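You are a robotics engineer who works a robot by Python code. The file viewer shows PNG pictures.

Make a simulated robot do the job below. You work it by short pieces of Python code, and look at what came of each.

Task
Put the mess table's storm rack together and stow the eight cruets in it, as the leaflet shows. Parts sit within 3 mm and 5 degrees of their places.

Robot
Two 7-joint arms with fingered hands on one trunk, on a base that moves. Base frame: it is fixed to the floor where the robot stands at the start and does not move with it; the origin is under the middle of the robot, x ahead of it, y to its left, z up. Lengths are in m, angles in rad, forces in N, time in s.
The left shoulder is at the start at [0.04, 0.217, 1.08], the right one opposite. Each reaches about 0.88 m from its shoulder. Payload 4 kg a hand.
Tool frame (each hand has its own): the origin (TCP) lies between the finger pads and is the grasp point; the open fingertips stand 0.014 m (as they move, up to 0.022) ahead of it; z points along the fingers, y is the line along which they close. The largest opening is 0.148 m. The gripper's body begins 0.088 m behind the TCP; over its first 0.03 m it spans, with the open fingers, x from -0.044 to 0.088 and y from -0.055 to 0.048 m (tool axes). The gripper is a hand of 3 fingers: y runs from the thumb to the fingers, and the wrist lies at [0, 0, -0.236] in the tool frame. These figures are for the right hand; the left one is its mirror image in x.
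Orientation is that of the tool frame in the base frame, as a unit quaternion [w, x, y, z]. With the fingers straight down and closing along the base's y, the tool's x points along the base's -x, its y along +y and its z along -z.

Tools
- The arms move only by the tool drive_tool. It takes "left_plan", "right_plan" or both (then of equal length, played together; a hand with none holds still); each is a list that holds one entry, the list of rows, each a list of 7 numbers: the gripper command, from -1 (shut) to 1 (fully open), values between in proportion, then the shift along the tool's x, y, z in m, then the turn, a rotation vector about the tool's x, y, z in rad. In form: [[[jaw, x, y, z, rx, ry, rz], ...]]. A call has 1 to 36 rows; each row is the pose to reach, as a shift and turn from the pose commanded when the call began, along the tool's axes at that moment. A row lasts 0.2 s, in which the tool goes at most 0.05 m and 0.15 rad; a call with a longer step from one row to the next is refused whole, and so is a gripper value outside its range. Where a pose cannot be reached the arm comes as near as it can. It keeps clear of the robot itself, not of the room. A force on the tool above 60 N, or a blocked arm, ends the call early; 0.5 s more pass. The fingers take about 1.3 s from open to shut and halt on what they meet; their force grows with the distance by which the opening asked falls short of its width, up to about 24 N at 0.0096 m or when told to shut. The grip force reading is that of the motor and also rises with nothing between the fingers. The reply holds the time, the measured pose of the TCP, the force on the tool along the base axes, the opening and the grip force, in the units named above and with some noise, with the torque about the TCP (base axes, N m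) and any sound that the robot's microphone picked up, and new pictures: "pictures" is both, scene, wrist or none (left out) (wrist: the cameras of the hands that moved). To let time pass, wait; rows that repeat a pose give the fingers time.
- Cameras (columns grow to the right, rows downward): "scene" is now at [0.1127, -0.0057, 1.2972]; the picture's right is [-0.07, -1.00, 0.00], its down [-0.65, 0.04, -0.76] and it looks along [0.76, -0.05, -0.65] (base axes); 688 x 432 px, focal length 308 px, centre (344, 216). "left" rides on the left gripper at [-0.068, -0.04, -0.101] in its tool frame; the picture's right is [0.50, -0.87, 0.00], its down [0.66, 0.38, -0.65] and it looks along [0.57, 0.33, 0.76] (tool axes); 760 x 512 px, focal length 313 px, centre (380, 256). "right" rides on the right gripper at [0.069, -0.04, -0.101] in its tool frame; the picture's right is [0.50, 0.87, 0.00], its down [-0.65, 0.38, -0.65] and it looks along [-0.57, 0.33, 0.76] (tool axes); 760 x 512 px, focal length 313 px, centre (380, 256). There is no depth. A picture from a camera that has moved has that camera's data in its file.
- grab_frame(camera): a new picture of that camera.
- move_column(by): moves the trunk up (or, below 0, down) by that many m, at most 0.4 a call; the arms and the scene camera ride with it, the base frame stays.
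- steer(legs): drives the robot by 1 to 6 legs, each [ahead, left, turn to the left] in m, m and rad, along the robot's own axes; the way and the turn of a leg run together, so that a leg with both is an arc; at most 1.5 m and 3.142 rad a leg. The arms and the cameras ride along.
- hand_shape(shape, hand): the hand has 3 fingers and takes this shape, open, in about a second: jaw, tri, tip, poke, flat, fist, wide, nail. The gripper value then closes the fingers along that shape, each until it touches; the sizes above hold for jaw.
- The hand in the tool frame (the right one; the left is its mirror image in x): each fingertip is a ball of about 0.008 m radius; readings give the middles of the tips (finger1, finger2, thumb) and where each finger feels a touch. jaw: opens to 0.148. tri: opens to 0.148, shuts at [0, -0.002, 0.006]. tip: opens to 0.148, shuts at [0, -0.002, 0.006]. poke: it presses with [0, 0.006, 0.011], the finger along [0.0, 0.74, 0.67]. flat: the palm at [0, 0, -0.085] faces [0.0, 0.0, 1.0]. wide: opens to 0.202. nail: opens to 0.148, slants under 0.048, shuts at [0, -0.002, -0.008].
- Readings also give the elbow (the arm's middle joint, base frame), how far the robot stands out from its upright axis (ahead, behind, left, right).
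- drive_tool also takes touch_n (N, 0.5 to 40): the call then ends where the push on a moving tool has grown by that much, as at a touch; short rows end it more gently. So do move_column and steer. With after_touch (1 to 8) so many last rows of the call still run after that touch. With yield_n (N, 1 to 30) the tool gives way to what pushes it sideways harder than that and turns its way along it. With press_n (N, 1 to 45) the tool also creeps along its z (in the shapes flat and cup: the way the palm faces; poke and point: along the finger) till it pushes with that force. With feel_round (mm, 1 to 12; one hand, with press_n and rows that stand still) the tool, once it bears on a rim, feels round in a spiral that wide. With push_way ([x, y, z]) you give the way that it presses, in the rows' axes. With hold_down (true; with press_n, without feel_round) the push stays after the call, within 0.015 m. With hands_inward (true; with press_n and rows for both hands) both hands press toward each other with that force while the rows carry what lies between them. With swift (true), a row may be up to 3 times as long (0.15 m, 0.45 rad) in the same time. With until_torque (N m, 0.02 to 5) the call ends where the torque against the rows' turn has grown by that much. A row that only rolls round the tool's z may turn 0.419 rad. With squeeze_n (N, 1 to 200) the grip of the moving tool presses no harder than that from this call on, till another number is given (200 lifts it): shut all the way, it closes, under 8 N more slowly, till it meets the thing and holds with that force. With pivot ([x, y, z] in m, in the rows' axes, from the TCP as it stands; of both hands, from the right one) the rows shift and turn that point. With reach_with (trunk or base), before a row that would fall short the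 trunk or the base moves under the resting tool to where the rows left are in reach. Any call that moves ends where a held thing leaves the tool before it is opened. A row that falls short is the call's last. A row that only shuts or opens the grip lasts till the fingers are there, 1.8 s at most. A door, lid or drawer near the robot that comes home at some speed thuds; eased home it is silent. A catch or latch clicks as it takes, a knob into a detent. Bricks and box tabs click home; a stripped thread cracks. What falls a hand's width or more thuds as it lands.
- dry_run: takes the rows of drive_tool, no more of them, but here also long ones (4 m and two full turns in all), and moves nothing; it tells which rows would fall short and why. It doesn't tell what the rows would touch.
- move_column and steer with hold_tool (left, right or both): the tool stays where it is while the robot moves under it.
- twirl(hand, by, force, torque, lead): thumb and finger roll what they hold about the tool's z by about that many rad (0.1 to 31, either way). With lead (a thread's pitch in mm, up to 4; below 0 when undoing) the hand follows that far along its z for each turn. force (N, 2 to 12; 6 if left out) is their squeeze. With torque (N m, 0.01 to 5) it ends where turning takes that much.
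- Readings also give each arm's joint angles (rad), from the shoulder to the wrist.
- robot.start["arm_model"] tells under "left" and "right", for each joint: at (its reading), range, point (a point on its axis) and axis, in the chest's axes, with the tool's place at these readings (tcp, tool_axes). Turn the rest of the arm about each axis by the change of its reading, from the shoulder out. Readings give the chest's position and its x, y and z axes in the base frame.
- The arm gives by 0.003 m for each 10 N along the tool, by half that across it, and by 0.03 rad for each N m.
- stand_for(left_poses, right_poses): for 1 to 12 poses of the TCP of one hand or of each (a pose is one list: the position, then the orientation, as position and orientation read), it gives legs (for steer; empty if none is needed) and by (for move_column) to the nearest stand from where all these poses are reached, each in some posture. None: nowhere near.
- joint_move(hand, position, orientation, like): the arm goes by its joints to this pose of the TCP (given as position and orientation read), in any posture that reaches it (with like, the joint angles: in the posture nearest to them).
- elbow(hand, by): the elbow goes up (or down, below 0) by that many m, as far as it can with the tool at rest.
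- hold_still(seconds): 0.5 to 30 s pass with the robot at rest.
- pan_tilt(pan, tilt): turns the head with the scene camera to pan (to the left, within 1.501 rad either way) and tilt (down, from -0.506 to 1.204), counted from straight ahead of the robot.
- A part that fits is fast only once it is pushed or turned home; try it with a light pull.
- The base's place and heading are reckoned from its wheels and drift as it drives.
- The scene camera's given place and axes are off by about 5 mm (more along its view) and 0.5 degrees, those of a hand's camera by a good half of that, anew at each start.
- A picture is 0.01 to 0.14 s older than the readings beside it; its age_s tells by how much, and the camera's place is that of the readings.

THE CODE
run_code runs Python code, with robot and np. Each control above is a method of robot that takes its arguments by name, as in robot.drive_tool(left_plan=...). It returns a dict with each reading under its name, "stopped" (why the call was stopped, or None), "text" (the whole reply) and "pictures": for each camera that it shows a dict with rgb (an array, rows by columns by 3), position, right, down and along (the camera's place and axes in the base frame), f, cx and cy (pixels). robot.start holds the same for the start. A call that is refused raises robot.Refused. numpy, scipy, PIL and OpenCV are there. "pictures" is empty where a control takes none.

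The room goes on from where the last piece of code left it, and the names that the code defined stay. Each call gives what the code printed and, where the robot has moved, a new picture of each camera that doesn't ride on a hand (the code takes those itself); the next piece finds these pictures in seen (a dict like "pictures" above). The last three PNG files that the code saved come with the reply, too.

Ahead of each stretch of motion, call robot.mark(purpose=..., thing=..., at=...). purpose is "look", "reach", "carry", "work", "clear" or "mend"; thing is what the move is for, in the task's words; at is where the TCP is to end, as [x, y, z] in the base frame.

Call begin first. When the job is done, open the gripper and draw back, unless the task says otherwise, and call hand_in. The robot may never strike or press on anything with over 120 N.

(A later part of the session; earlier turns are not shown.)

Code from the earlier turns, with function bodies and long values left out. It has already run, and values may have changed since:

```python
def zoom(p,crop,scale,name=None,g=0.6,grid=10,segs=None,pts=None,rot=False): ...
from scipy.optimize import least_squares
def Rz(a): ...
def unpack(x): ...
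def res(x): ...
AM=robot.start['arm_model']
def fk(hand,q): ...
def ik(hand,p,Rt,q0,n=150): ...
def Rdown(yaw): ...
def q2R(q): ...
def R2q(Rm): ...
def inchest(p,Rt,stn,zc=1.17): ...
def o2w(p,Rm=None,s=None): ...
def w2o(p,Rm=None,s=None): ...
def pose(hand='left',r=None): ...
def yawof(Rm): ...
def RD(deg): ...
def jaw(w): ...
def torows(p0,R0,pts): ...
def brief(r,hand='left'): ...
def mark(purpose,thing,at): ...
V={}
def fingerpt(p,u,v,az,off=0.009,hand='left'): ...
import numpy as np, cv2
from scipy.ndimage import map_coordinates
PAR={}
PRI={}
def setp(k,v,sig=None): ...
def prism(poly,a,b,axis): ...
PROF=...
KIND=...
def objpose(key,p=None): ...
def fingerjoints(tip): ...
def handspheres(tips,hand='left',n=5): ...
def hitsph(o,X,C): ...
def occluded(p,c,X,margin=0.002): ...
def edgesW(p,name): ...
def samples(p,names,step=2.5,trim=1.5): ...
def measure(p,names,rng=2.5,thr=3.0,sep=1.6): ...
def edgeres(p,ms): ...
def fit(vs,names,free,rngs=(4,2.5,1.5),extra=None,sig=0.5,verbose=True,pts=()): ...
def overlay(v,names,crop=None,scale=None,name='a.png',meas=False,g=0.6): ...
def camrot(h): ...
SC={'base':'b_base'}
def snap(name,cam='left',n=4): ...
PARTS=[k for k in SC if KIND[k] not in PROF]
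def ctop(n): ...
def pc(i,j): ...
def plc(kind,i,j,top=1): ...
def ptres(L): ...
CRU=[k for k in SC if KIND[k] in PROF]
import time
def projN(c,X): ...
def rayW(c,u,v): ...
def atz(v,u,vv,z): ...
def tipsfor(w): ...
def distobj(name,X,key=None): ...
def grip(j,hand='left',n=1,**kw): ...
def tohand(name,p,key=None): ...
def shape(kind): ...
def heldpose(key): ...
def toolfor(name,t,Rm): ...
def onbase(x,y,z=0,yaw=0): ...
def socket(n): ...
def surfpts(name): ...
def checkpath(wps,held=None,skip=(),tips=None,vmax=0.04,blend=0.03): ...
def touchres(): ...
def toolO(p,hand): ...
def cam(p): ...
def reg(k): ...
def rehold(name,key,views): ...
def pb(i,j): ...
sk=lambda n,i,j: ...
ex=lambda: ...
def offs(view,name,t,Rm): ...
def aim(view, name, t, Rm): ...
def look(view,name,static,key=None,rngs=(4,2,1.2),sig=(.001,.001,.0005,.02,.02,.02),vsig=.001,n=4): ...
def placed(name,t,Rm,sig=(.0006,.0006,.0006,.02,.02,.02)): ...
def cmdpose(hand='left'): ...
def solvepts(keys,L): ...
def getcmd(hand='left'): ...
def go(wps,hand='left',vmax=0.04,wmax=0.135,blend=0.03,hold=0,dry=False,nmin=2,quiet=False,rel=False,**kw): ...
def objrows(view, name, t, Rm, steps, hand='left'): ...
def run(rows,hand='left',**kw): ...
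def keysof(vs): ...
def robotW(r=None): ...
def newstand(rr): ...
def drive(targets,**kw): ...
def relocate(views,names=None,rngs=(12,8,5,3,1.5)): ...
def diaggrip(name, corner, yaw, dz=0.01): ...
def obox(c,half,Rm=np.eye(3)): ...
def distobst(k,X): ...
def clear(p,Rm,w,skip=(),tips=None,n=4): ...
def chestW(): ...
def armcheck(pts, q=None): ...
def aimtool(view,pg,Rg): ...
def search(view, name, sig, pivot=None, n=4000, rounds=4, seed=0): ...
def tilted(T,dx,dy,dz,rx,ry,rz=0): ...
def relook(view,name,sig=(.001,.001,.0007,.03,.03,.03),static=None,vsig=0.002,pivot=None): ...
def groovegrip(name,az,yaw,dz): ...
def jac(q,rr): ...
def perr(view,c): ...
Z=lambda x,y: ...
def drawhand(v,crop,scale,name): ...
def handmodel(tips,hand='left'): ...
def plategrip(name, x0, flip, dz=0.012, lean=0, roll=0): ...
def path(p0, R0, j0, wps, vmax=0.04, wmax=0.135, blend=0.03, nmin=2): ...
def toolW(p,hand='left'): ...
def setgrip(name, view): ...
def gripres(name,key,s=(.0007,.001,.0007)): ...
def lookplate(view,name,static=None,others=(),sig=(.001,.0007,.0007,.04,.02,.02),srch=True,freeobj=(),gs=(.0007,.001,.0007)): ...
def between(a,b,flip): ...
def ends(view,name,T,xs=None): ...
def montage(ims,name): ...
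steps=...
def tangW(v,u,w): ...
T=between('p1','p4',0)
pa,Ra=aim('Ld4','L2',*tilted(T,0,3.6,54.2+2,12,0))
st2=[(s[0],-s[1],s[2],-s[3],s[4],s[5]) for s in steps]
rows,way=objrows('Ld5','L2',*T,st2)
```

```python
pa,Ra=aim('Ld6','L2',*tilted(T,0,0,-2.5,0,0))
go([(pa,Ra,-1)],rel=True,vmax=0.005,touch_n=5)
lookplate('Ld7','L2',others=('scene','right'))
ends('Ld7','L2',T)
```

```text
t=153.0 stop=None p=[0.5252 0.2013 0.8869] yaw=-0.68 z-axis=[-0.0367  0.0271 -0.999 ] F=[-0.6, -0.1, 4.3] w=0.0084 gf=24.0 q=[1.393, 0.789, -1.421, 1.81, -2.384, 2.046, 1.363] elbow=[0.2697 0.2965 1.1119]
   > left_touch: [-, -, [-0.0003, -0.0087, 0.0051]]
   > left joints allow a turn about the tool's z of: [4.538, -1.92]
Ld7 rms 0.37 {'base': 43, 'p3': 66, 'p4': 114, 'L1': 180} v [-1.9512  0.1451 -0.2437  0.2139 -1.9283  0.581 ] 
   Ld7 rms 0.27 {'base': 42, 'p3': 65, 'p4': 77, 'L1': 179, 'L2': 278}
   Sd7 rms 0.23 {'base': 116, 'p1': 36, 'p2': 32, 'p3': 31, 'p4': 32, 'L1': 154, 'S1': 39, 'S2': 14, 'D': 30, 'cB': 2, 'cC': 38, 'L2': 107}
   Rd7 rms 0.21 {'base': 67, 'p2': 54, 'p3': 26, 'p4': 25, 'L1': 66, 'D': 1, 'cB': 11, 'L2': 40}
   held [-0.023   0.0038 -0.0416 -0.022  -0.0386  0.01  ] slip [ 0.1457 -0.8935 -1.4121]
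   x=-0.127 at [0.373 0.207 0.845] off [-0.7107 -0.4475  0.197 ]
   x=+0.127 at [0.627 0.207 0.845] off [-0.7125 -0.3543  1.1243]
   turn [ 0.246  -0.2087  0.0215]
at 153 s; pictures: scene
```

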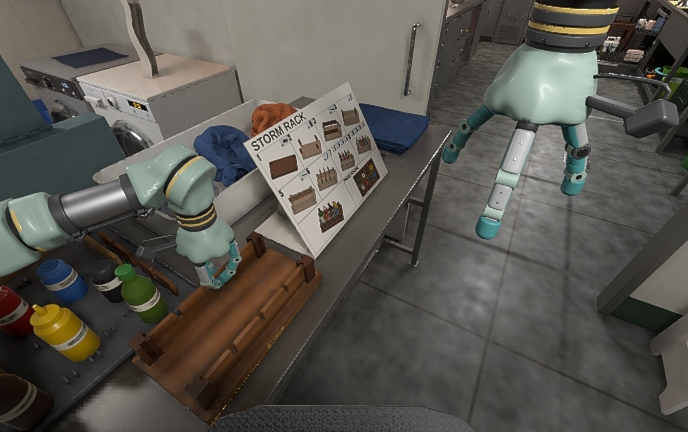

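```python
mark('clear','second long wall',pose()[0]+[0,0,0.06])
grip(jaw(0.046))
placed('L2',*T); snap('Ld8'); snap('Sd8','scene'); V['Sd8']['pair']='Ld8'
for v in('Ld8','Sd8'): PRI['v_'+v]=(np.zeros(6),np.array([.002]*3+[.001]*3))
fit(['Ld8','Sd8'],PARTS,['f_L2','v_Ld8','v_Sd8'],rngs=(4,2,1.2),verbose=False); print(offs('Ld8','L2',*T))
c,Rc=chestW(); sh=c+Rc@np.array(AM['left']['joints'][1]['point']) if 0 else None
print(AM.keys() if hasattr(AM,'keys') else type(AM))
```

```text
t=155.2 stop=None p=[0.5252 0.2016 0.8869] yaw=-0.68 z-axis=[-0.0387  0.0274 -0.9989] F=[0.1, 0.2, -0.4] w=0.0459 gf=0.0 q=[1.395, 0.789, -1.422, 1.808, -2.382, 2.049, 1.361] elbow=[0.2704 0.2969 1.1158]
   > left_mean force: [-0.17, -0.11, 0.95]
   > right_mean force: [-0.03, -0.05, 0.13]
   > left joints allow a turn about the tool's z of: [4.538, -1.92]
   tips [[-0.0265, 0.0148, 0.0058], [0.0256, 0.0154, 0.0059], [0.0001, -0.0312, 0.0062]] torque [0.0, 0.02, 0.0]
(array([-0.537 , -0.2777,  0.636 ]), array([ 0.2443, -0.251 ,  0.0371]))
dict_keys(['left', 'right'])
at 155 s; pictures: scene
```

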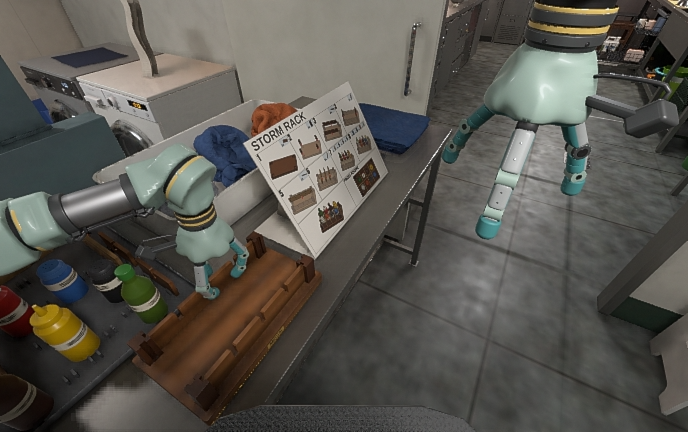

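```python
def shoulderW():
    c,Rc=chestW(); return c+Rc@np.array(AM['left']['point'][1])
print(shoulderW())
def placegrip(name,T,pg,Rg):
    t,Rm=objpose(SC[name]); Rr=T[1]@Rm.T; return T[0]+Rr@(pg-t),Rr@Rg
sh=shoulderW()
def wd(p,R): return np.linalg.norm(p-0.236*R[:,2]-sh)
for flip in (0,1):
  for x0,dz in ((0.021,0.012),(-0.021,0.012),(0,0.032)):
    for roll in (-8,0,8):
      for lean in (0,):
        pg,Rg=plategrip('S1',x0,flip,dz=dz,lean=lean,roll=roll)
        cl=min((clear(pg-d*Rg[:,2],Rg,0.036,skip=('S1',),n=1)[0] for d in(0,0.02,0.04,0.06,0.08)),key=lambda a:a[1])
        s=f'flip{flip} x0 {x0:+.3f} roll {roll:+d} lean {lean} yaw {yawof(Rg):.0f} pick {cl} wd {wd(pg,Rg):.3f}'
        for f2 in (0,1):
            Tt=between('p2','p1',f2); pp,Rp=placegrip('S1',Tt,pg,Rg)
            s+=f' | yaw {yawof(Rp):.0f} {clear(pp,Rp,0.022,skip=("S1",),n=1)[0]} wd {wd(pp,Rp):.3f}'
        print(s)
```

```text
[ 0.1492 -0.0458  1.1587]
flip0 x0 +0.021 roll -8 lean 0 yaw 88 pick ('green', -7.8) wd 0.515 | yaw 90 ('p1', -3.1) wd 0.280 | yaw -90 ('p2', -2.6) wd 0.297
flip0 x0 +0.021 roll +0 lean 0 yaw 88 pick ('black', -1.0) wd 0.534 | yaw 90 ('p1', -1.2) wd 0.303 | yaw -90 ('p2', -0.8) wd 0.269
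flip0 x0 +0.021 roll +8 lean 0 yaw 88 pick ('black', 2.4) wd 0.554 | yaw 90 ('p1', 0.5) wd 0.328 | yaw -90 ('p2', 0.8) wd 0.245
flip0 x0 -0.021 roll -8 lean 0 yaw 88 pick ('green', -0.6) wd 0.480 | yaw 90 ('p2', -2.8) wd 0.250 | yaw -90 ('p1', -3.3) wd 0.322
flip0 x0 -0.021 roll +0 lean 0 yaw 88 pick ('green', -0.3) wd 0.500 | yaw 90 ('p2', -0.9) wd 0.276 | yaw -90 ('p1', -1.3) wd 0.297
flip0 x0 -0.021 roll +8 lean 0 yaw 88 pick ('green', 0.8) wd 0.522 | yaw 90 ('p2', 0.7) wd 0.303 | yaw -90 ('p1', 0.4) wd 0.275
flip0 x0 +0.000 roll -8 lean 0 yaw 88 pick ('green', -15.2) wd 0.500 | yaw 90 ('base', 4.2) wd 0.268 | yaw -90 ('base', 4.2) wd 0.312
flip0 x0 +0.000 roll +0 lean 0 yaw 88 pick ('green', -12.0) wd 0.519 | yaw 90 ('base', 6.3) wd 0.292 | yaw -90 ('base', 6.3) wd 0.286
flip0 x0 +0.000 roll +8 lean 0 yaw 88 pick ('green', -3.0) wd 0.541 | yaw 90 ('base', 4.4) wd 0.318 | yaw -90 ('base', 4.4) wd 0.263
flip1 x0 +0.021 roll -8 lean 0 yaw -92 pick ('green', 3.3) wd 0.549 | yaw -90 ('p1', -3.3) wd 0.322 | yaw 90 ('p2', -2.8) wd 0.250
flip1 x0 +0.021 roll +0 lean 0 yaw -92 pick ('green', -1.0) wd 0.529 | yaw -90 ('p1', -1.3) wd 0.297 | yaw 90 ('p2', -0.9) wd 0.276
flip1 x0 +0.021 roll +8 lean 0 yaw -92 pick ('green', -3.9) wd 0.511 | yaw -90 ('p1', 0.4) wd 0.275 | yaw 90 ('p2', 0.7) wd 0.303
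flip1 x0 -0.021 roll -8 lean 0 yaw -92 pick ('green', -4.6) wd 0.517 | yaw -90 ('p2', -2.6) wd 0.297 | yaw 90 ('p1', -3.1) wd 0.280
flip1 x0 -0.021 roll +0 lean 0 yaw -92 pick ('green', -10.0) wd 0.495 | yaw -90 ('p2', -0.8) wd 0.269 | yaw 90 ('p1', -1.2) wd 0.303
flip1 x0 -0.021 roll +8 lean 0 yaw -92 pick ('green', -15.5) wd 0.476 | yaw -90 ('p2', 0.8) wd 0.245 | yaw 90 ('p1', 0.5) wd 0.328
flip1 x0 +0.000 roll -8 lean 0 yaw -92 pick ('green', -7.9) wd 0.536 | yaw -90 ('base', 4.2) wd 0.312 | yaw 90 ('base', 4.2) wd 0.268
flip1 x0 +0.000 roll +0 lean 0 yaw -92 pick ('green', -12.0) wd 0.515 | yaw -90 ('base', 6.3) wd 0.286 | yaw 90 ('base', 6.3) wd 0.292
flip1 x0 +0.000 roll +8 lean 0 yaw -92 pick ('green', -12.0) wd 0.496 | yaw -90 ('base', 4.4) wd 0.263 | yaw 90 ('base', 4.4) wd 0.318
at 155 s; pictures: none, as the robot has not moved
```

```python
def crudraw(v,names,crop,scale,file=None,g=0.6):
    p=V[v]; c=cam(p); pts=[]
    for n in names:
        t,Rm=objpose(p['sc'][n],p); pr=PROF[KIND[n]]
        for r_,z_ in pr:
            a=np.linspace(0,2*np.pi,40,endpoint=False); X=np.c_[r_*np.cos(a),r_*np.sin(a),np.full(40,z_)]@Rm.T+t
            pts+=[(u,w) for u,w in projN(c,X)[0]]
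    return zoom(p,crop,scale,file,g=g,pts=pts)
print({k:KIND[k] for k in CRU},PAR['hc'])
crudraw('Sd8',CRU,(0,190,190,432),5,'a.png'); crudraw('Ld1',CRU,(0,100,450,512),2.5,'b.png')
print([ (v,V[v]['cam']) for v in V])
```

```text
{'red': 'squeeze', 'yellow': 'squeeze', 'green': 'bottle', 'brown': 'bottle', 'white': 'shaker', 'orange': 'shaker', 'blue': 'shaker', 'black': 'shaker'} [0.0907 0.1397 0.1363]
[('S3', 'scene'), ('R3', 'right'), ('L3', 'left'), ('La1', 'left'), ('Sa1', 'scene'), ('S0', 'scene'), ('R0', 'right'), ('La2', 'left'), ('La3', 'left'), ('La4', 'left'), ('Sa4', 'scene'), ('Ra4', 'right'), ('La5', 'left'), ('La6', 'left'), ('La7', 'left'), ('La8', 'left'), ('La9', 'left'), ('La10', 'left'), ('La11', 'left'), ('La12', 'left'), ('La13', 'left'), ('La14', 'left'), ('La15', 'left'), ('La16', 'left'), ('Sa16', 'scene'), ('Ra16', 'right'), ('Sb1', 'scene'), ('Lb1', 'left'), ('Rb1', 'right'), ('Lb2', 'left'), ('Lb3', 'left'), ('Lb4', 'left'), ('Lb5', 'left'), ('Lb6', 'left'), ('Lb7', 'left'), ('Lb8', 'left'), ('Lb9', 'left'), ('Lb10', 'left'), ('Lb11', 'left'), ('Lb12', 'left'), ('Lb13', 'left'), ('Sb13', 'scene'), ('Rb13', 'right'), ('Lb14', 'left'), ('Lb15', 'left'), ('Lb16', 'left'), ('Lc1', 'left'), ('Lc2', 'left'), ('Lc3', 'left'), ('Sc3', 'scene'), ('Lc4', 'left'), ('Lc5', 'left'), ('Sc5', 'scene'), ('Rc5', 'right'), ('Lc6', 'left'), ('Sc6', 'scene'), ('Rc6', 'right'), ('Lc7', 'left'), ('Sc7', 'scene'), ('Rc7', 'right'), ('Lc8', 'left'), ('Sc8', 'scene'), ('Rc8', 'right'), ('Lc9', 'left'), ('Sc9', 'scene'), ('Rc9', 'right'), ('L0', 'left'), ('L2s', 'left'), ('Sd0', 'scene'), ('Ld1', 'left'), ('Ld2', 'left'), ('Ld3', 'left'), ('Ld4', 'left'), ('Sd4', 'scene'), ('Rd4', 'right'), ('Ld5', 'left'), ('Sd5', 'scene'), ('Rd5', 'right'), ('Ld6', 'left'), ('Sd6',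 'scene'), ('Rd6', 'right'), ('Ld7', 'left'), ('Sd7', 'scene'), ('Rd7', 'right'), ('Ld8', 'left'), ('Sd8', 'scene')]
at 155 s; pictures: a.png, b.png
```

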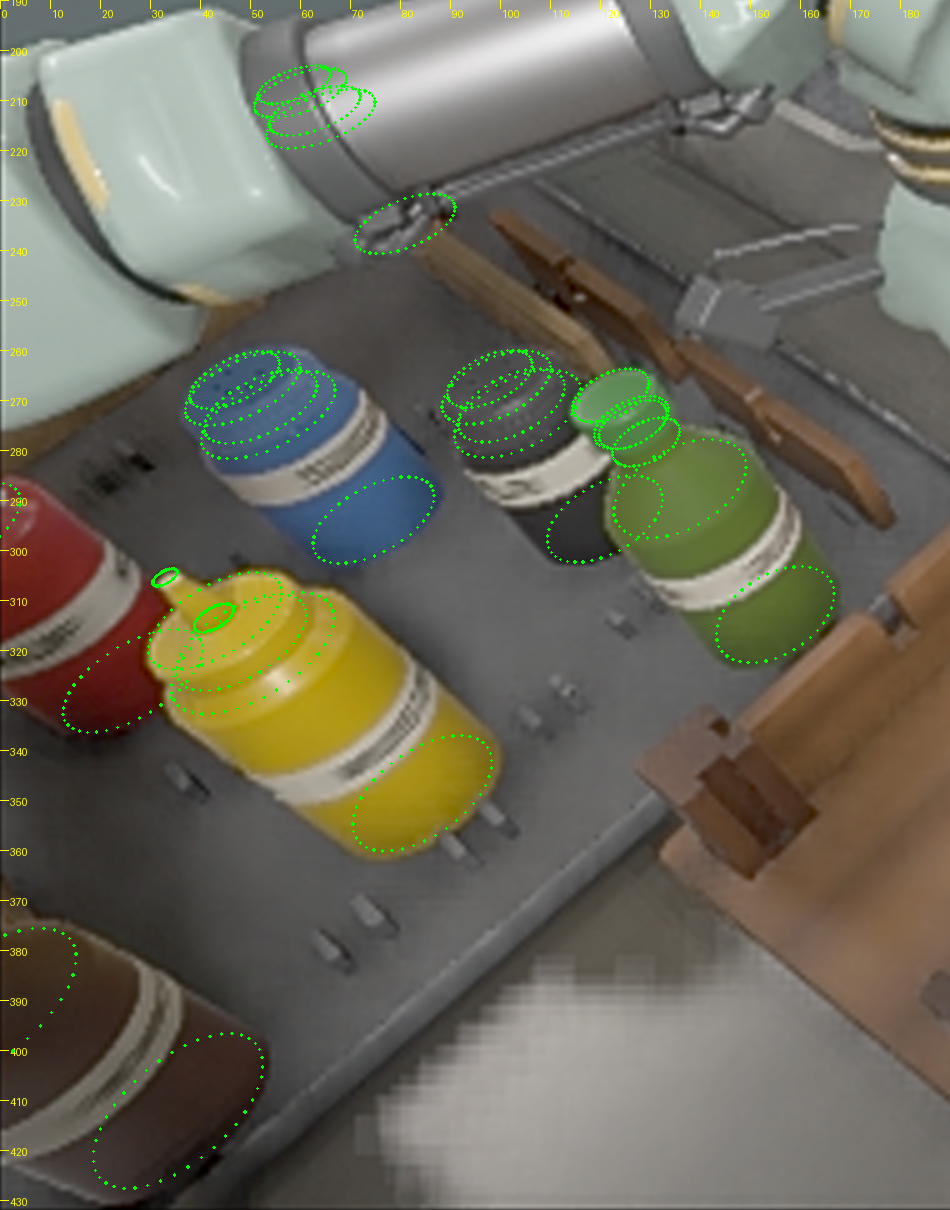

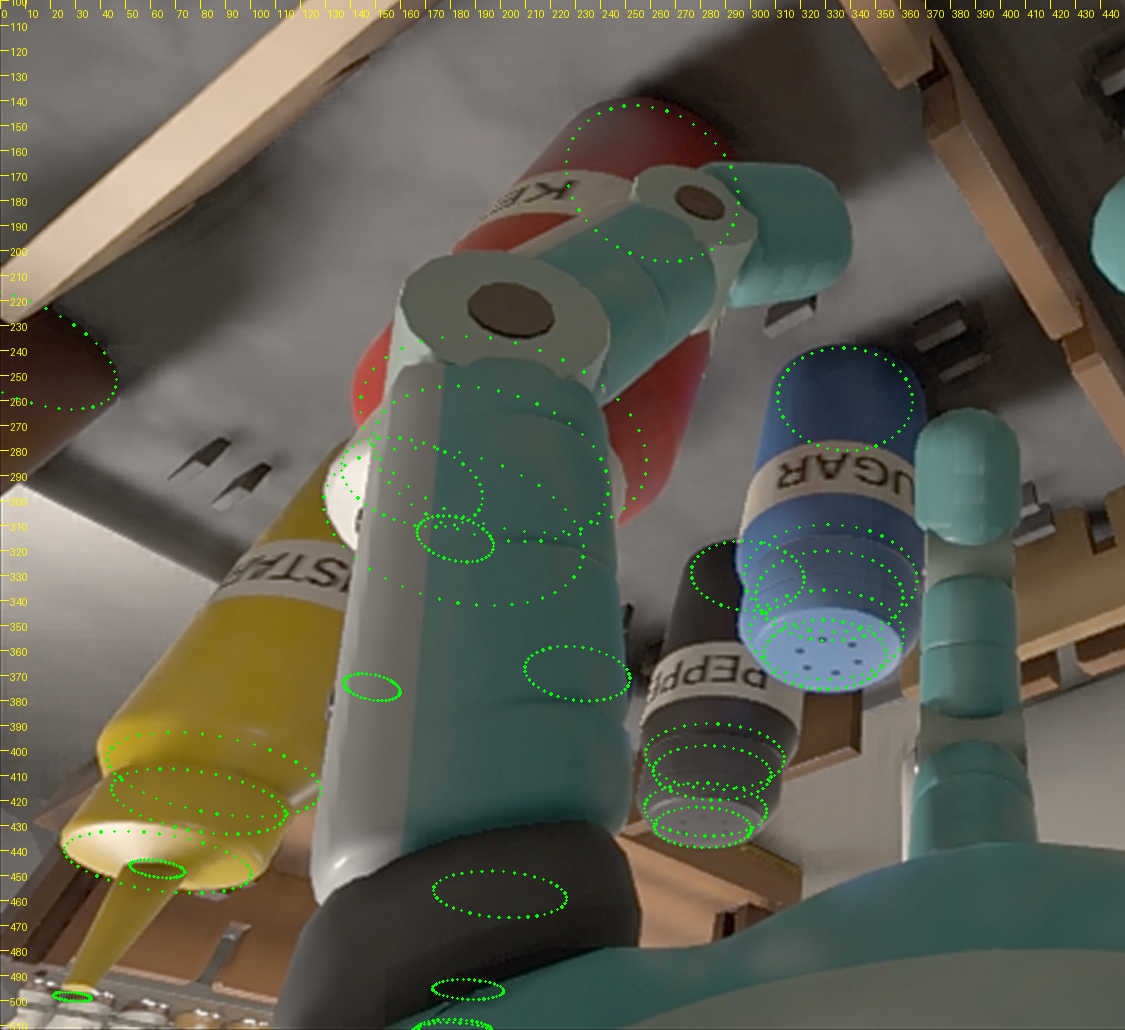

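```python
setp('pf_shaker',np.array([0.0235,0.068,0.0205,0.072,0.085,0.016,0.091]))
setp('pf_squeeze',np.array([0.0235,0.097,0.0175,0.103,0.116,0.005,0.140]))
setp('pf_bottle',np.array([0.0235,0.083,0.0105,0.110,0.123,0.012,0.136]))
def prof(kind):
    v=PAR['pf_'+kind]
    if kind=='shaker': return np.array([(v[0],0),(v[0],v[1]),(v[2],v[3]),(v[2],v[4]),(v[5],v[6])])
    if kind=='squeeze': return np.array([(v[0],0),(v[0],v[1]),(v[2],v[3]),(v[2],v[4]),(v[5],v[4]+0.003),(0.0022,v[6])])
    return np.array([(v[0],0),(v[0],v[1]),(v[2],v[3]),(v[2],v[4]),(v[5],v[4]+0.0001),(v[5],v[6])])
RINGS={'shaker':(0,1,3,4),'squeeze':(0,1,3),'bottle':(0,1,4,5)}
def crusamples(p,n,step=3.0):
    c=cam(p); t,Rm=objpose(p['sc'][n],p); o=Rm.T@(c['position']-t); pr=prof(KIND[n]); rho=np.hypot(o[0],o[1]); ph=np.arctan2(o[1],o[0]); S=[]
    px=np.linalg.norm(o-[0,0,0.06])/c['f']
    for i in range(len(pr)-1):
        (r1,z1),(r2,z2)=pr[i],pr[i+1]; L=np.hypot(r2-r1,z2-z1); nr,nz=(z2-z1)/L,-(r2-r1)/L
        if nr<0.2 or L<0.004: continue
        cs=(r1+nz/nr*(z1-o[2]))/rho
        if abs(cs)>0.98: continue
        m=max(1,int(L/px/step))
        for sg in(-1,1): S+=[(i,(k+.5)/m,ph+sg*np.arccos(cs),0) for k in range(m)]
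    for i in RINGS[KIND[n]]:
        m=max(8,int(6.28*pr[i,0]/px/step)); S+=[(min(i,len(pr)-2),float(i==len(pr)-1),a,1) for a in np.linspace(0,2*np.pi,m,endpoint=False)]
    S=np.array(S); Xl=cruX(pr,S)
    # own shadow
    d=o-Xl; d/=np.linalg.norm(d,axis=1)[:,None]; Y=Xl[:,None]+d[:,None]*np.linspace(0.001,0.15,150)[None,:,None]
    ins=(np.hypot(Y[...,0],Y[...,1])<np.interp(Y[...,2],pr[:,1],pr[:,0],left=-1,right=-1)-0.0003).any(1)
    S=S[~ins]; Xl=Xl[~ins]; X=Xl@Rm.T+t
    S2=S.copy(); S2[:,1]+=0.01*(S[:,3]==0); S2[:,2]+=0.01*(S[:,3]==1)
    q,z=projN(c,X); q2=projN(c,cruX(pr,S2)@Rm.T+t)[0]; tg=q2-q; tg/=np.linalg.norm(tg,axis=1)[:,None]+1e-12
    h,w=p['rgb'].shape[:2]; dd=X-c['position']
    ok=(z>0.02)&(q[:,0]>6)&(q[:,0]<w-6)&(q[:,1]>6)&(q[:,1]<h-6)&(z/np.linalg.norm(dd,axis=1)>0.55)
    if ok.any():
        pp=dict(p); pp['sc']={k:v for k,v in p['sc'].items() if k!=n}
        ok&=~occluded(pp,c,X)
    return S[ok],q[ok],np.c_[-tg[ok,1],tg[ok,0]]
def cruX(pr,S):
    i=S[:,0].astype(int); a=pr[i]+(pr[i+1]-pr[i])*S[:,1:2]; return np.c_[a[:,0]*np.cos(S[:,2]),a[:,0]*np.sin(S[:,2]),a[:,1]]
def crumeasure(p,n,rng,thr=3.0):
    S,q,nn=crusamples(p,n)
    if len(S)==0: return None
    if 'g' not in p: p['g']=cv2.GaussianBlur((255*(p['rgb'].astype(np.float32)/255)**0.75),(0,0),0.7)
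    ds=np.arange(-rng-1,rng+1.01,0.25); tg=np.c_[nn[:,1],-nn[:,0]]
    Q=q[:,None,None]+nn[:,None,None]*ds[None,:,None,None]+tg[:,None,None]*np.array([-1,0,1.])[None,None,:,None]
    I=np.stack([map_coordinates(p['g'][...,k],[Q[...,1]-.5,Q[...,0]-.5],order=1,mode='nearest').mean(2) for k in range(3)],-1)
    G=np.linalg.norm(I[:,4:]-I[:,:-4],axis=-1); dm=ds[2:-2]; k=(G*np.exp(-0.5*(dm/(rng*1.2))**2)).argmax(1); ok=(k>0)&(k<len(dm)-1)
    k=np.clip(k,1,len(dm)-2); ar=np.arange(len(k)); a,b,c_=G[ar,k-1],G[ar,k],G[ar,k+1]; ok&=(b>thr)&(b>=a)&(b>=c_)
    d=dm[k]+0.25*np.clip(0.5*(a-c_)/(a-2*b+c_-1e-9),-1,1)
    if ok.sum()<5: return None
    return dict(v=p['name'],n=n,S=S[ok],q=(q+nn*d[:,None])[ok],nn=nn[ok])
def crures(M):
    r=[]; C={}
    for m in M:
        p=V[m['v']]; c=C.setdefault(m['v'],None) or cam(p); C[m['v']]=c; t,Rm=objpose(p['sc'][m['n']],p)
        r.append(((projN(c,cruX(prof(KIND[m['n']]),m['S'])@Rm.T+t)[0]-m['q'])*m['nn']).sum(1))
    return np.concatenate(r)
def crufit(views,names,keys,rngs=(6,4,2.5,1.5),extra=None,verbose=True):
    sz=np.r_[0,np.cumsum([PAR[k].size for k in keys])]; x00=np.concatenate([PAR[k] for k in keys])
    for rng in rngs:
        M=[m for v in views for n in names if n in V[v]['sc'] for m in [crumeasure(V[v],n,rng)] if m]
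        def f(x):
            for k,a,b in zip(keys,sz,sz[1:]): PAR[k]=x[a:b].copy()
            pr=[(PAR[k]-PRI[k][0])/PRI[k][1]*0.5 for k in keys if k in PRI]
            return np.concatenate([crures(M),(x-x00)/0.05]+pr+([extra()*0.5] if extra else []))
        s=least_squares(f,np.concatenate([PAR[k] for k in keys]),x_scale=0.001,loss='cauchy',f_scale=max(0.5,rng/4),max_nfev=12); f(s.x)
    for kd in('shaker','squeeze','bottle'): PROF[kd]=[tuple(a) for a in prof(kd)]
    if verbose:
        for m in M: print('  ',m['v'],m['n'],len(m['S']),'med %.2f'%np.median(np.abs(crures([m]))),end=';')
        print()
    return M
def crushow(v,names,crop,scale,file=None,g=0.6):
    pts=[(a,b) for n in names for a,b in crusamples(V[v],n)[1]]
    return zoom(V[v],crop,scale,file,g=g,pts=pts)
for kd in('shaker','squeeze','bottle'): PROF[kd]=[tuple(a) for a in prof(kd)]
for v in V:
    if V[v]['cam']!='right':
        try: print(v,V[v]['st'],{n:k for n in CRU for k in [len(crusamples(V[v],n)[0])] if k>25})
        except Exception as e: print(v,e)
print({n:(PAR['t_'+n],PRI.get('t_'+n)) for n in CRU})
```

```text
S3 0 {'red': 55, 'yellow': 83, 'green': 88, 'brown': 85, 'white': 54, 'orange': 58, 'blue': 69, 'black': 51}
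L3 0 {}
La1 0 {'red': 65, 'yellow': 109, 'green': 74, 'brown': 147, 'white': 130}
Sa1 0 {'red': 55, 'yellow': 83, 'green': 88, 'brown': 85, 'white': 54, 'orange': 58, 'blue': 69, 'black': 51}
S0 90 {'red': 53, 'yellow': 67, 'green': 42, 'brown': 72, 'white': 63, 'orange': 56, 'black': 59}
La2 0 {'brown': 153, 'white': 50}
La3 0 {'brown': 137, 'white': 73, 'blue': 26}
La4 0 {'green': 151, 'brown': 64, 'black': 57}
Sa4 0 {'green': 40, 'brown': 34, 'orange': 58}
La5 0 {'green': 121, 'brown': 62, 'black': 62}
La6 0 {'green': 105, 'brown': 55, 'black': 64}
La7 0 {'green': 88, 'brown': 53, 'black': 53}
La8 0 {'green': 128, 'brown': 39, 'black': 52}
La9 0 {'brown': 72, 'black': 30}
La10 0 {'brown': 57, 'black': 45}
La11 0 {'red': 31, 'green': 115, 'brown': 61, 'orange': 27, 'black': 136}
La12 0 {'green': 130, 'brown': 71, 'orange': 27, 'black': 90}
La13 0 {'green': 119, 'brown': 56, 'black': 97}
La14 0 {'green': 108, 'brown': 55, 'black': 96}
La15 0 {'yellow': 27, 'green': 113, 'brown': 55, 'black': 142}
La16 0 {'red': 72, 'green': 174, 'brown': 196, 'black': 97}
Sa16 0 {'yellow': 41, 'green': 88, 'brown': 40, 'orange': 58, 'blue': 57, 'black': 52}
Sb1 1 {'yellow': 72, 'green': 78, 'brown': 28, 'orange': 52, 'blue': 65, 'black': 52}
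Lb1 1 {}
Lb2 1 {'yellow': 97, 'brown': 68, 'white': 165}
Lb3 1 {'yellow': 74, 'brown': 51, 'white': 169}
Lb4 1 {'yellow': 74, 'brown': 43, 'white': 172}
Lb5 1 {}
Lb6 1 {}
Lb7 1 {}
Lb8 1 {}
Lb9 1 {'yellow': 49, 'brown': 51, 'blue': 125, 'black': 242}
Lb10 1 {'yellow': 29, 'brown': 50, 'blue': 122, 'black': 222}
Lb11 1 {'yellow': 35, 'brown': 50, 'blue': 130, 'black': 244}
Lb12 1 {'red': 27, 'yellow': 67, 'blue': 64, 'black': 230}
Lb13 1 {}
Sb13 1 {'yellow': 72, 'green': 78, 'brown': 30, 'orange': 52, 'blue': 65, 'black': 52}
Lb14 1 {}
Lb15 1 {}
Lb16 1 {}
Lc1 1 {'brown': 59, 'white': 133}
Lc2 1 {'brown': 73, 'white': 136}
Lc3 1 {'brown': 79, 'white': 135}
Sc3 1 {'yellow': 72, 'green': 77, 'brown': 32, 'orange': 52, 'blue': 65, 'black': 52}
Lc4 1 {'yellow': 43, 'brown': 161, 'white': 65}
Lc5 1 {}
Sc5 1 {'yellow': 72, 'green': 77, 'brown': 29, 'orange': 52, 'blue': 65, 'black': 52}
Lc6 1 {}
Sc6 1 {'yellow': 72, 'green': 77, 'brown': 29, 'orange': 52, 'blue': 65, 'black': 52}
Lc7 1 {}
Sc7 1 {'yellow': 72, 'green': 78, 'brown': 28, 'orange': 52, 'blue': 65, 'black': 52}
Lc8 1 {}
Sc8 1 {'yellow': 72, 'green': 78, 'brown': 30, 'orange': 52, 'blue': 65, 'black': 52}
Lc9 1 {}
Sc9 1 {'yellow': 72, 'green': 78, 'brown': 30, 'orange': 52, 'blue': 65, 'black': 52}
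L0 90 {}
L2s 'name'
Sd0 1 {'yellow': 72, 'green': 78, 'brown': 30, 'orange': 52, 'blue': 65, 'black': 52}
Ld1 1 {'red': 89, 'yellow': 83, 'brown': 26, 'white': 41, 'orange': 35, 'blue': 204, 'black': 81}
Ld2 1 {'red': 118, 'orange': 50, 'blue': 182}
Ld3 1 {'red': 184, 'orange': 62, 'blue': 102}
Ld4 1 {}
Sd4 1 {'yellow': 72, 'green': 62, 'brown': 29, 'orange': 52, 'blue': 65, 'black': 52}
Ld5 1 {}
Sd5 1 {'yellow': 72, 'green': 59, 'brown': 29, 'orange': 52, 'blue': 65, 'black': 52}
Ld6 1 {}
Sd6 1 {'yellow': 72, 'green': 62, 'brown': 30, 'orange': 52, 'blue': 65, 'black': 52}
Ld7 1 {}
Sd7 1 {'yellow': 72, 'green': 65, 'brown': 30, 'orange': 52, 'blue': 65, 'black': 47}
Ld8 1 {}
Sd8 1 {'yellow': 72, 'green': 65, 'brown': 29, 'orange': 52, 'blue': 65, 'black': 47}
{'red': (array([0.2814, 0.4872, 0.    ]), None), 'yellow': (array([0.3125, 0.3431, 0.    ]), None), 'green': (array([0.4232, 0.2958, 0.    ]), None), 'brown': (array([0.2176, 0.3038, 0.    ]), None), 'white': (array([0.1648, 0.4609, 0.    ]), None), 'orange': (array([0.4716, 0.6586, 0.    ]), None), 'blue': (array([0.3674, 0.4838, 0.    ]), None), 'black': (array([0.4163, 0.399 , 0.    ]), None)}
at 155 s; pictures: none, as the robot has not moved
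```

```python
CV=['S3','Sb1','Sc3','La1','La2','La4','La11','La16','Lb2','Lb9','Lb12','Lc1','Lc4','Ld1','Ld2','Ld3']
t0=time.time()
M=crufit(CV,CRU,['t_'+n for n in CRU]+['pf_shaker','pf_squeeze','pf_bottle'],rngs=(6,4,2.5,1.5))
print(time.time()-t0)
for k in ['t_'+n for n in CRU]+['pf_shaker','pf_squeeze','pf_bottle']: print(k,PAR[k])
crushow('Sb1',CRU,(0,190,190,432),5,'a.png'); crushow('Ld1',CRU,(0,100,450,512),2.5,'b.png'); crushow('La16',CRU,(0,0,760,512),1.8,'c.png')
```

```text
S3 red 43 med 0.23;   S3 yellow 73 med 0.21;   S3 green 78 med 0.24;   S3 brown 70 med 0.31;   S3 white 44 med 0.19;   S3 orange 42 med 0.26;   S3 blue 51 med 0.27;   S3 black 38 med 0.23;   Sb1 red 13 med 0.24;   Sb1 yellow 65 med 0.25;   Sb1 green 68 med 0.28;   Sb1 brown 23 med 0.34;   Sb1 orange 41 med 0.29;   Sb1 blue 50 med 0.25;   Sb1 black 42 med 0.25;   Sc3 red 16 med 0.32;   Sc3 yellow 63 med 0.18;   Sc3 green 68 med 0.20;   Sc3 brown 21 med 0.53;   Sc3 orange 41 med 0.18;   Sc3 blue 51 med 0.24;   Sc3 black 44 med 0.24;   La1 red 40 med 0.40;   La1 yellow 80 med 0.29;   La1 green 45 med 0.47;   La1 brown 115 med 0.29;   La1 white 93 med 0.23;   La2 red 7 med 0.68;   La2 yellow 14 med 0.17;   La2 brown 83 med 0.47;   La2 white 23 med 0.45;   La2 blue 16 med 0.10;   La4 green 41 med 0.44;   La4 brown 36 med 0.34;   La4 black 27 med 0.26;   La11 red 19 med 0.47;   La11 green 83 med 0.30;   La11 brown 27 med 0.35;   La11 black 105 med 0.64;   La16 red 46 med 0.34;   La16 green 122 med 0.30;   La16 brown 135 med 0.32;   La16 black 65 med 0.41;   Lb2 yellow 66 med 0.29;   Lb2 brown 47 med 0.41;   Lb2 white 126 med 0.32;   Lb9 yellow 35 med 0.28;   Lb9 green 13 med 0.75;   Lb9 brown 38 med 0.21;   Lb9 blue 103 med 0.26;   Lb9 black 163 med 0.41;   Lb12 red 9 med 0.72;   Lb12 yellow 19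 med 0.34;   Lb12 blue 57 med 0.32;   Lb12 black 156 med 0.37;   Lc1 brown 39 med 0.37;   Lc1 white 104 med 0.27;   Lc4 yellow 30 med 0.19;   Lc4 brown 109 med 0.28;   Lc4 white 53 med 0.46;   Ld1 red 75 med 0.18;   Ld1 yellow 54 med 0.47;   Ld1 brown 15 med 0.72;   Ld1 white 29 med 0.34;   Ld1 orange 33 med 0.24;   Ld1 blue 159 med 0.32;   Ld1 black 53 med 0.33;   Ld2 red 78 med 0.23;   Ld2 orange 39 med 0.30;   Ld2 blue 102 med 0.28;   Ld3 red 107 med 0.29;   Ld3 orange 49 med 0.23;   Ld3 blue 51 med 0.27;
16.595231533050537
t_red [ 0.2825  0.4865 -0.0052]
t_yellow [ 0.3126  0.3428 -0.0039]
t_green [ 0.4232  0.2964 -0.0032]
t_brown [ 0.2165  0.3037 -0.244 ]
t_white [0.1649 0.4609 0.0079]
t_orange [0.4714 0.6608 0.    ]
t_blue [ 0.3685  0.4839 -0.0275]
t_black [0.4171 0.3997 0.1037]
pf_shaker [0.0252 0.0634 0.0215 0.0758 0.0845 0.017  0.0904]
pf_squeeze [0.0249 0.0953 0.0189 0.1021 0.1154 0.0059 0.1432]
pf_bottle [0.0251 0.0842 0.0107 0.1095 0.121  0.0127 0.1362]
at 155 s; pictures: a.png, b.png, c.png
```

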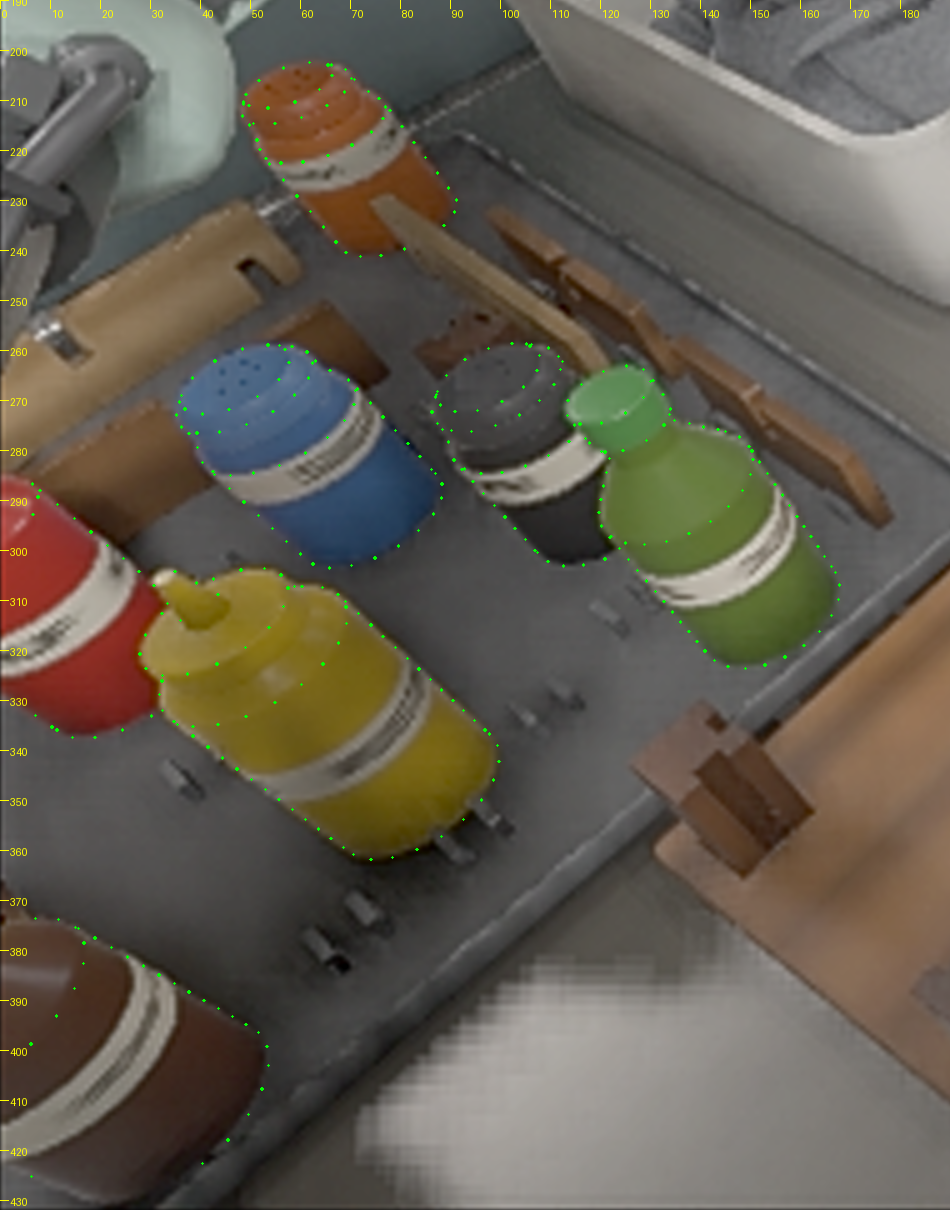

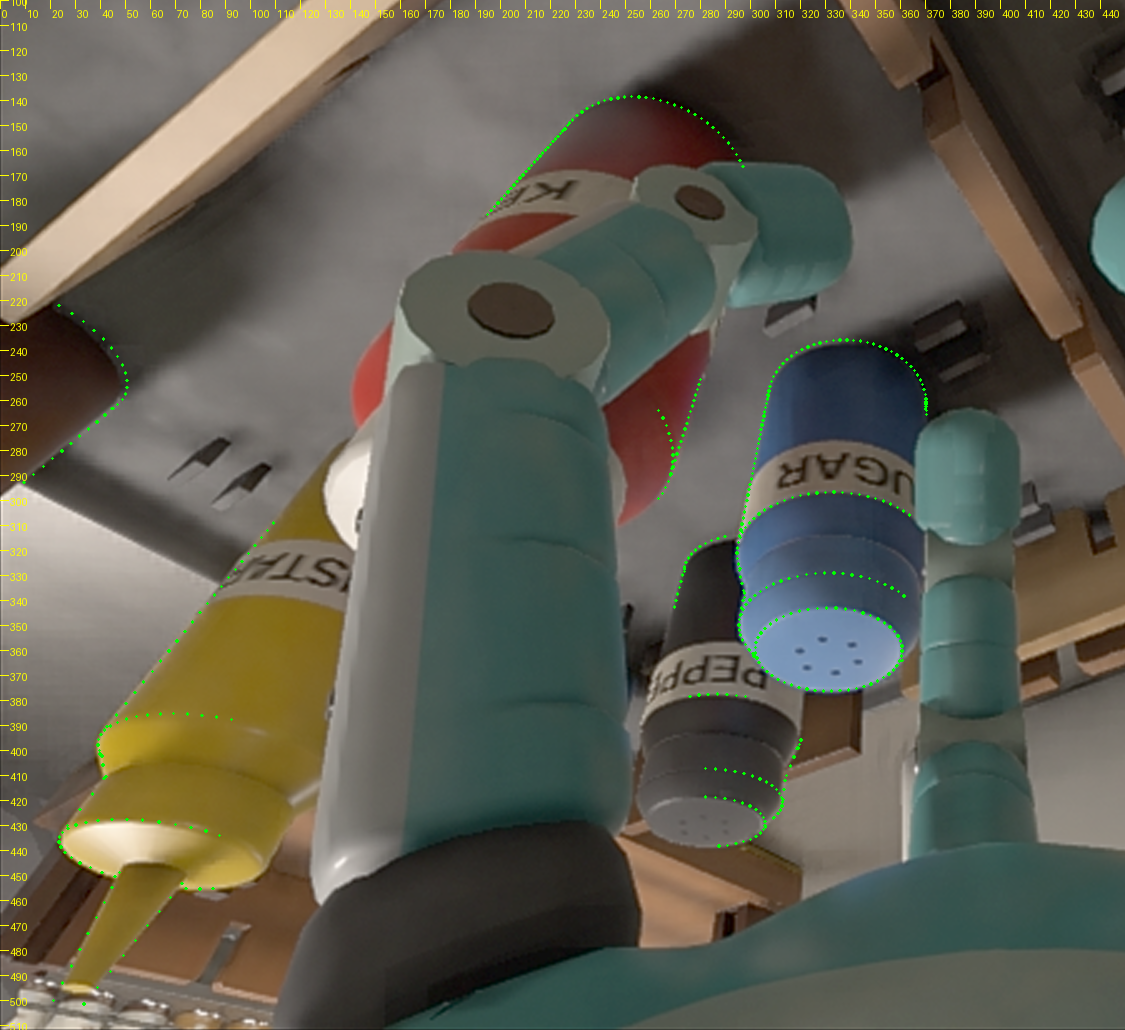

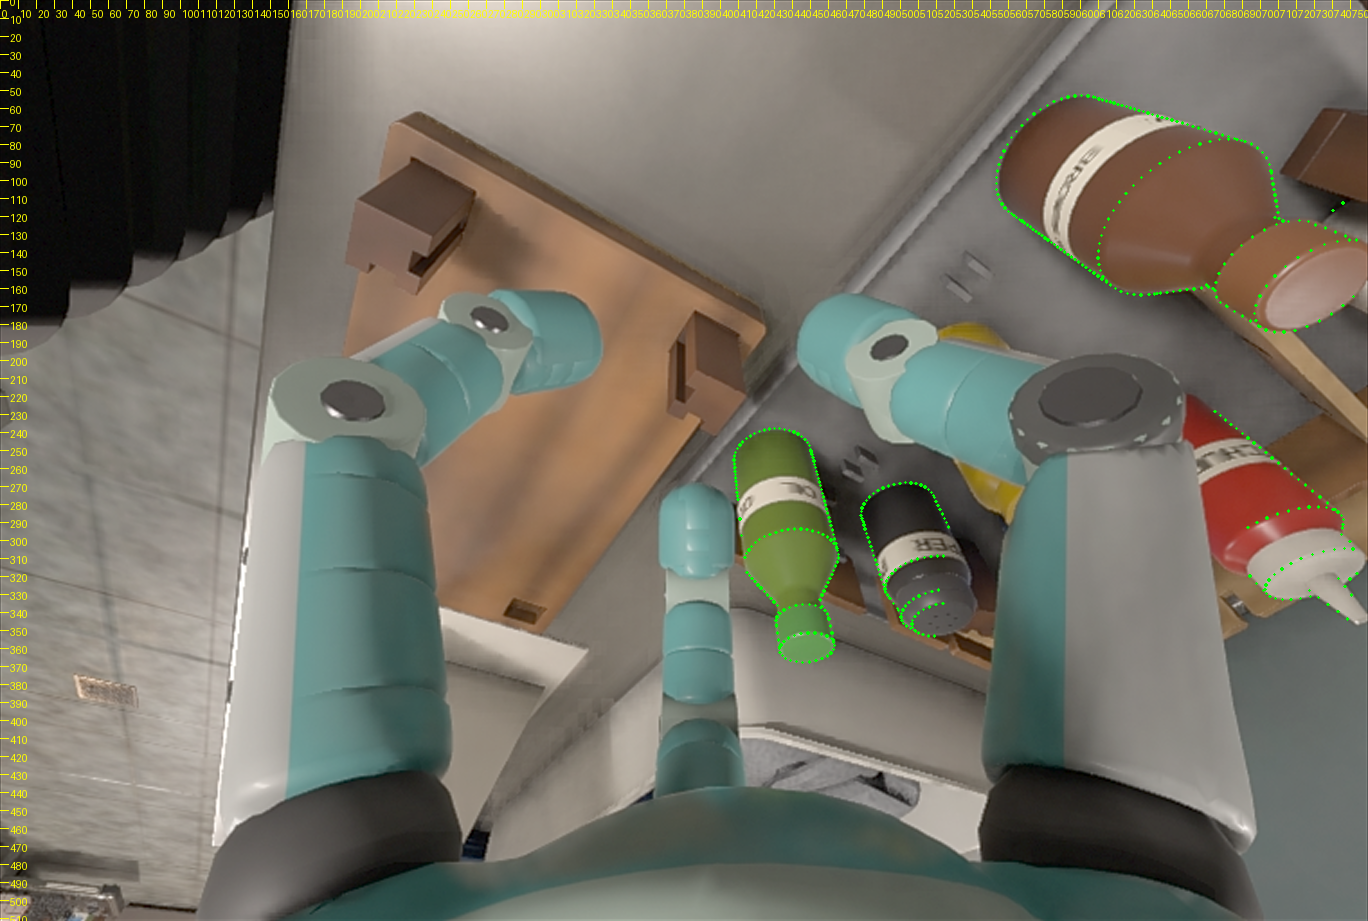

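```python
PAR['pf_shaker'][1]=0.070; PAR['pf_shaker'][3]=0.075; PAR['pf_shaker'][0]=0.025
RINGS['shaker']=(0,3,4)
for kd in('shaker','squeeze','bottle'): PROF[kd]=[tuple(a) for a in prof(kd)]
for n in CRU: PAR['t_'+n][2]=0
out=[]
for flip in (0,1):
  for x0 in (0.045,0.035,0.028,0.021,-0.021,-0.028,-0.035,-0.045,0):
    dz=0.032 if x0==0 else 0.012
    for roll in (0,5,10,14):
      rl=roll*(1 if flip==0 else -1)
      for lean in (-30,-20,-10,0,10,20,30):
        pg,Rg=plategrip('S1',x0,flip,dz=dz,lean=lean,roll=rl)
        cl=min((clear(pg-d*Rg[:,2],Rg,0.030,skip=('S1','table'),n=1)[0] for d in(0,0.025,0.05)),key=lambda a:a[1])
        if cl[1]<1: continue
        for f2 in (0,1):
            Tt=between('p2','p1',f2); pp,Rp=placegrip('S1',Tt,pg,Rg); c2=clear(pp,Rp,0.018,skip=("S1",),n=1)[0]
            out.append((min(cl[1],c2[1]),flip,x0,rl,lean,cl,f2,round(yawof(Rp)),c2,round(wd(pp,Rp),3)))
out.sort(key=lambda a:-a[0])
for o_ in out[:40]: print(o_)
overlay('Lb12',PARTS,(0,0,760,512),1.8,'a.png'); overlay('Lb9',PARTS,(0,0,760,512),1.8,'b.png')
```

```text
(9.6, 0, -0.021, 14, -30, ('green', 11.6), 0, 94, ('p2', 9.6), np.float64(0.402))
(9.5, 0, -0.021, 10, -30, ('green', 10.6), 0, 93, ('p2', 9.5), np.float64(0.391))
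(9.4, 0, -0.021, 5, -30, ('green', 9.4), 0, 91, ('p2', 9.5), np.float64(0.379))
(8.9, 0, -0.021, 5, -30, ('green', 9.4), 1, -89, ('p1', 8.9), np.float64(0.22))
(8.9, 0, -0.021, 14, -30, ('green', 11.6), 1, -86, ('p1', 8.9), np.float64(0.193))
(8.8, 0, -0.021, 10, -30, ('green', 10.6), 1, -87, ('p1', 8.8), np.float64(0.204))
(8.5, 0, 0.021, 14, 30, ('green', 8.5), 0, 86, ('p1', 9.1), np.float64(0.297))
(8.5, 0, 0.021, 14, 30, ('green', 8.5), 1, -94, ('p2', 9.9), np.float64(0.333))
(7.3, 0, -0.021, 0, -30, ('black', 7.3), 0, 90, ('p1', 8.9), np.float64(0.366))
(7.3, 0, -0.021, 0, -30, ('black', 7.3), 1, -90, ('p1', 9.1), np.float64(0.237))
(6.6, 0, 0.021, 14, 20, ('black', 12.0), 1, -93, ('p2', 6.6), np.float64(0.296))
(6.4, 0, -0.021, 14, -20, ('green', 9.2), 0, 92, ('p2', 6.4), np.float64(0.374))
(6.2, 0, 0.021, 10, 20, ('green', 9.1), 1, -92, ('p2', 6.2), np.float64(0.305))
(6.0, 0, 0.021, 14, 20, ('black', 12.0), 0, 87, ('p1', 6.0), np.float64(0.308))
(5.9, 0, -0.021, 10, -20, ('green', 8.2), 0, 92, ('p2', 5.9), np.float64(0.362))
(5.8, 0, -0.021, 14, -20, ('green', 9.2), 1, -88, ('p1', 5.8), np.float64(0.206))
(5.6, 0, 0.021, 10, 20, ('green', 9.1), 0, 88, ('p1', 5.6), np.float64(0.293))
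(5.5, 0, -0.021, 5, -20, ('green', 7.0), 0, 91, ('p2', 5.5), np.float64(0.348))
(5.4, 0, -0.021, 0, -20, ('green', 6.0), 0, 90, ('p2', 5.4), np.float64(0.334))
(5.4, 0, -0.021, 10, -20, ('green', 8.2), 1, -88, ('p1', 5.4), np.float64(0.217))
(5.0, 0, -0.021, 5, -20, ('green', 7.0), 1, -89, ('p1', 5.0), np.float64(0.232))
(4.9, 0, -0.021, 0, -20, ('green', 6.0), 1, -90, ('p1', 4.9), np.float64(0.249))
(4.3, 0, 0.021, 10, 30, ('green', 4.3), 0, 87, ('p1', 9.0), np.float64(0.282))
(4.3, 0, 0.021, 10, 30, ('green', 4.3), 1, -93, ('p2', 9.8), np.float64(0.34))
(3.9, 0, 0.021, 14, 10, ('green', 8.1), 1, -91, ('p2', 3.9), np.float64(0.261))
(3.7, 0, 0.028, 14, 30, ('black', 9.1), 1, -94, ('p2', 3.7), np.float64(0.327))
(3.7, 0, -0.021, 14, -10, ('green', 6.3), 0, 91, ('p2', 3.7), np.float64(0.348))
(3.6, 0, 0.028, 10, 30, ('black', 7.7), 1, -93, ('p2', 3.6), np.float64(0.334))
(3.5, 0, 0.028, 5, 30, ('green', 3.6), 1, -92, ('p2', 3.5), np.float64(0.345))
(3.4, 0, 0.021, 14, 10, ('green', 8.1), 0, 89, ('p1', 3.4), np.float64(0.325))
(3.4, 0, -0.028, 14, -30, ('green', 5.8), 0, 94, ('p2', 3.4), np.float64(0.397))
(3.3, 0, -0.028, 10, -30, ('green', 4.6), 0, 93, ('p2', 3.3), np.float64(0.386))
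(3.3, 0, 0, 14, 0, ('green', 7.6), 0, 90, ('base', 3.3), np.float64(0.339))
(3.3, 0, 0, 14, 0, ('green', 7.6), 1, -90, ('base', 3.3), np.float64(0.248))
(3.2, 0, -0.021, 14, -10, ('green', 6.3), 1, -89, ('p1', 3.2), np.float64(0.23))
(3.2, 0, -0.028, 5, -30, ('green', 3.2), 0, 91, ('p2', 3.2), np.float64(0.373))
(3.1, 0, -0.021, 10, -10, ('green', 5.1), 0, 91, ('p2', 3.1), np.float64(0.335))
(3.0, 0, 0.028, 14, 30, ('black', 9.1), 0, 86, ('p1', 3.0), np.float64(0.299))
(2.9, 0, 0.028, 10, 30, ('black', 7.7), 0, 87, ('p1', 2.9), np.float64(0.284))
(2.8, 0, -0.028, 14, -30, ('green', 5.8), 1, -86, ('p1', 2.8), np.float64(0.196))
at 155 s; pictures: a.png, b.png
```

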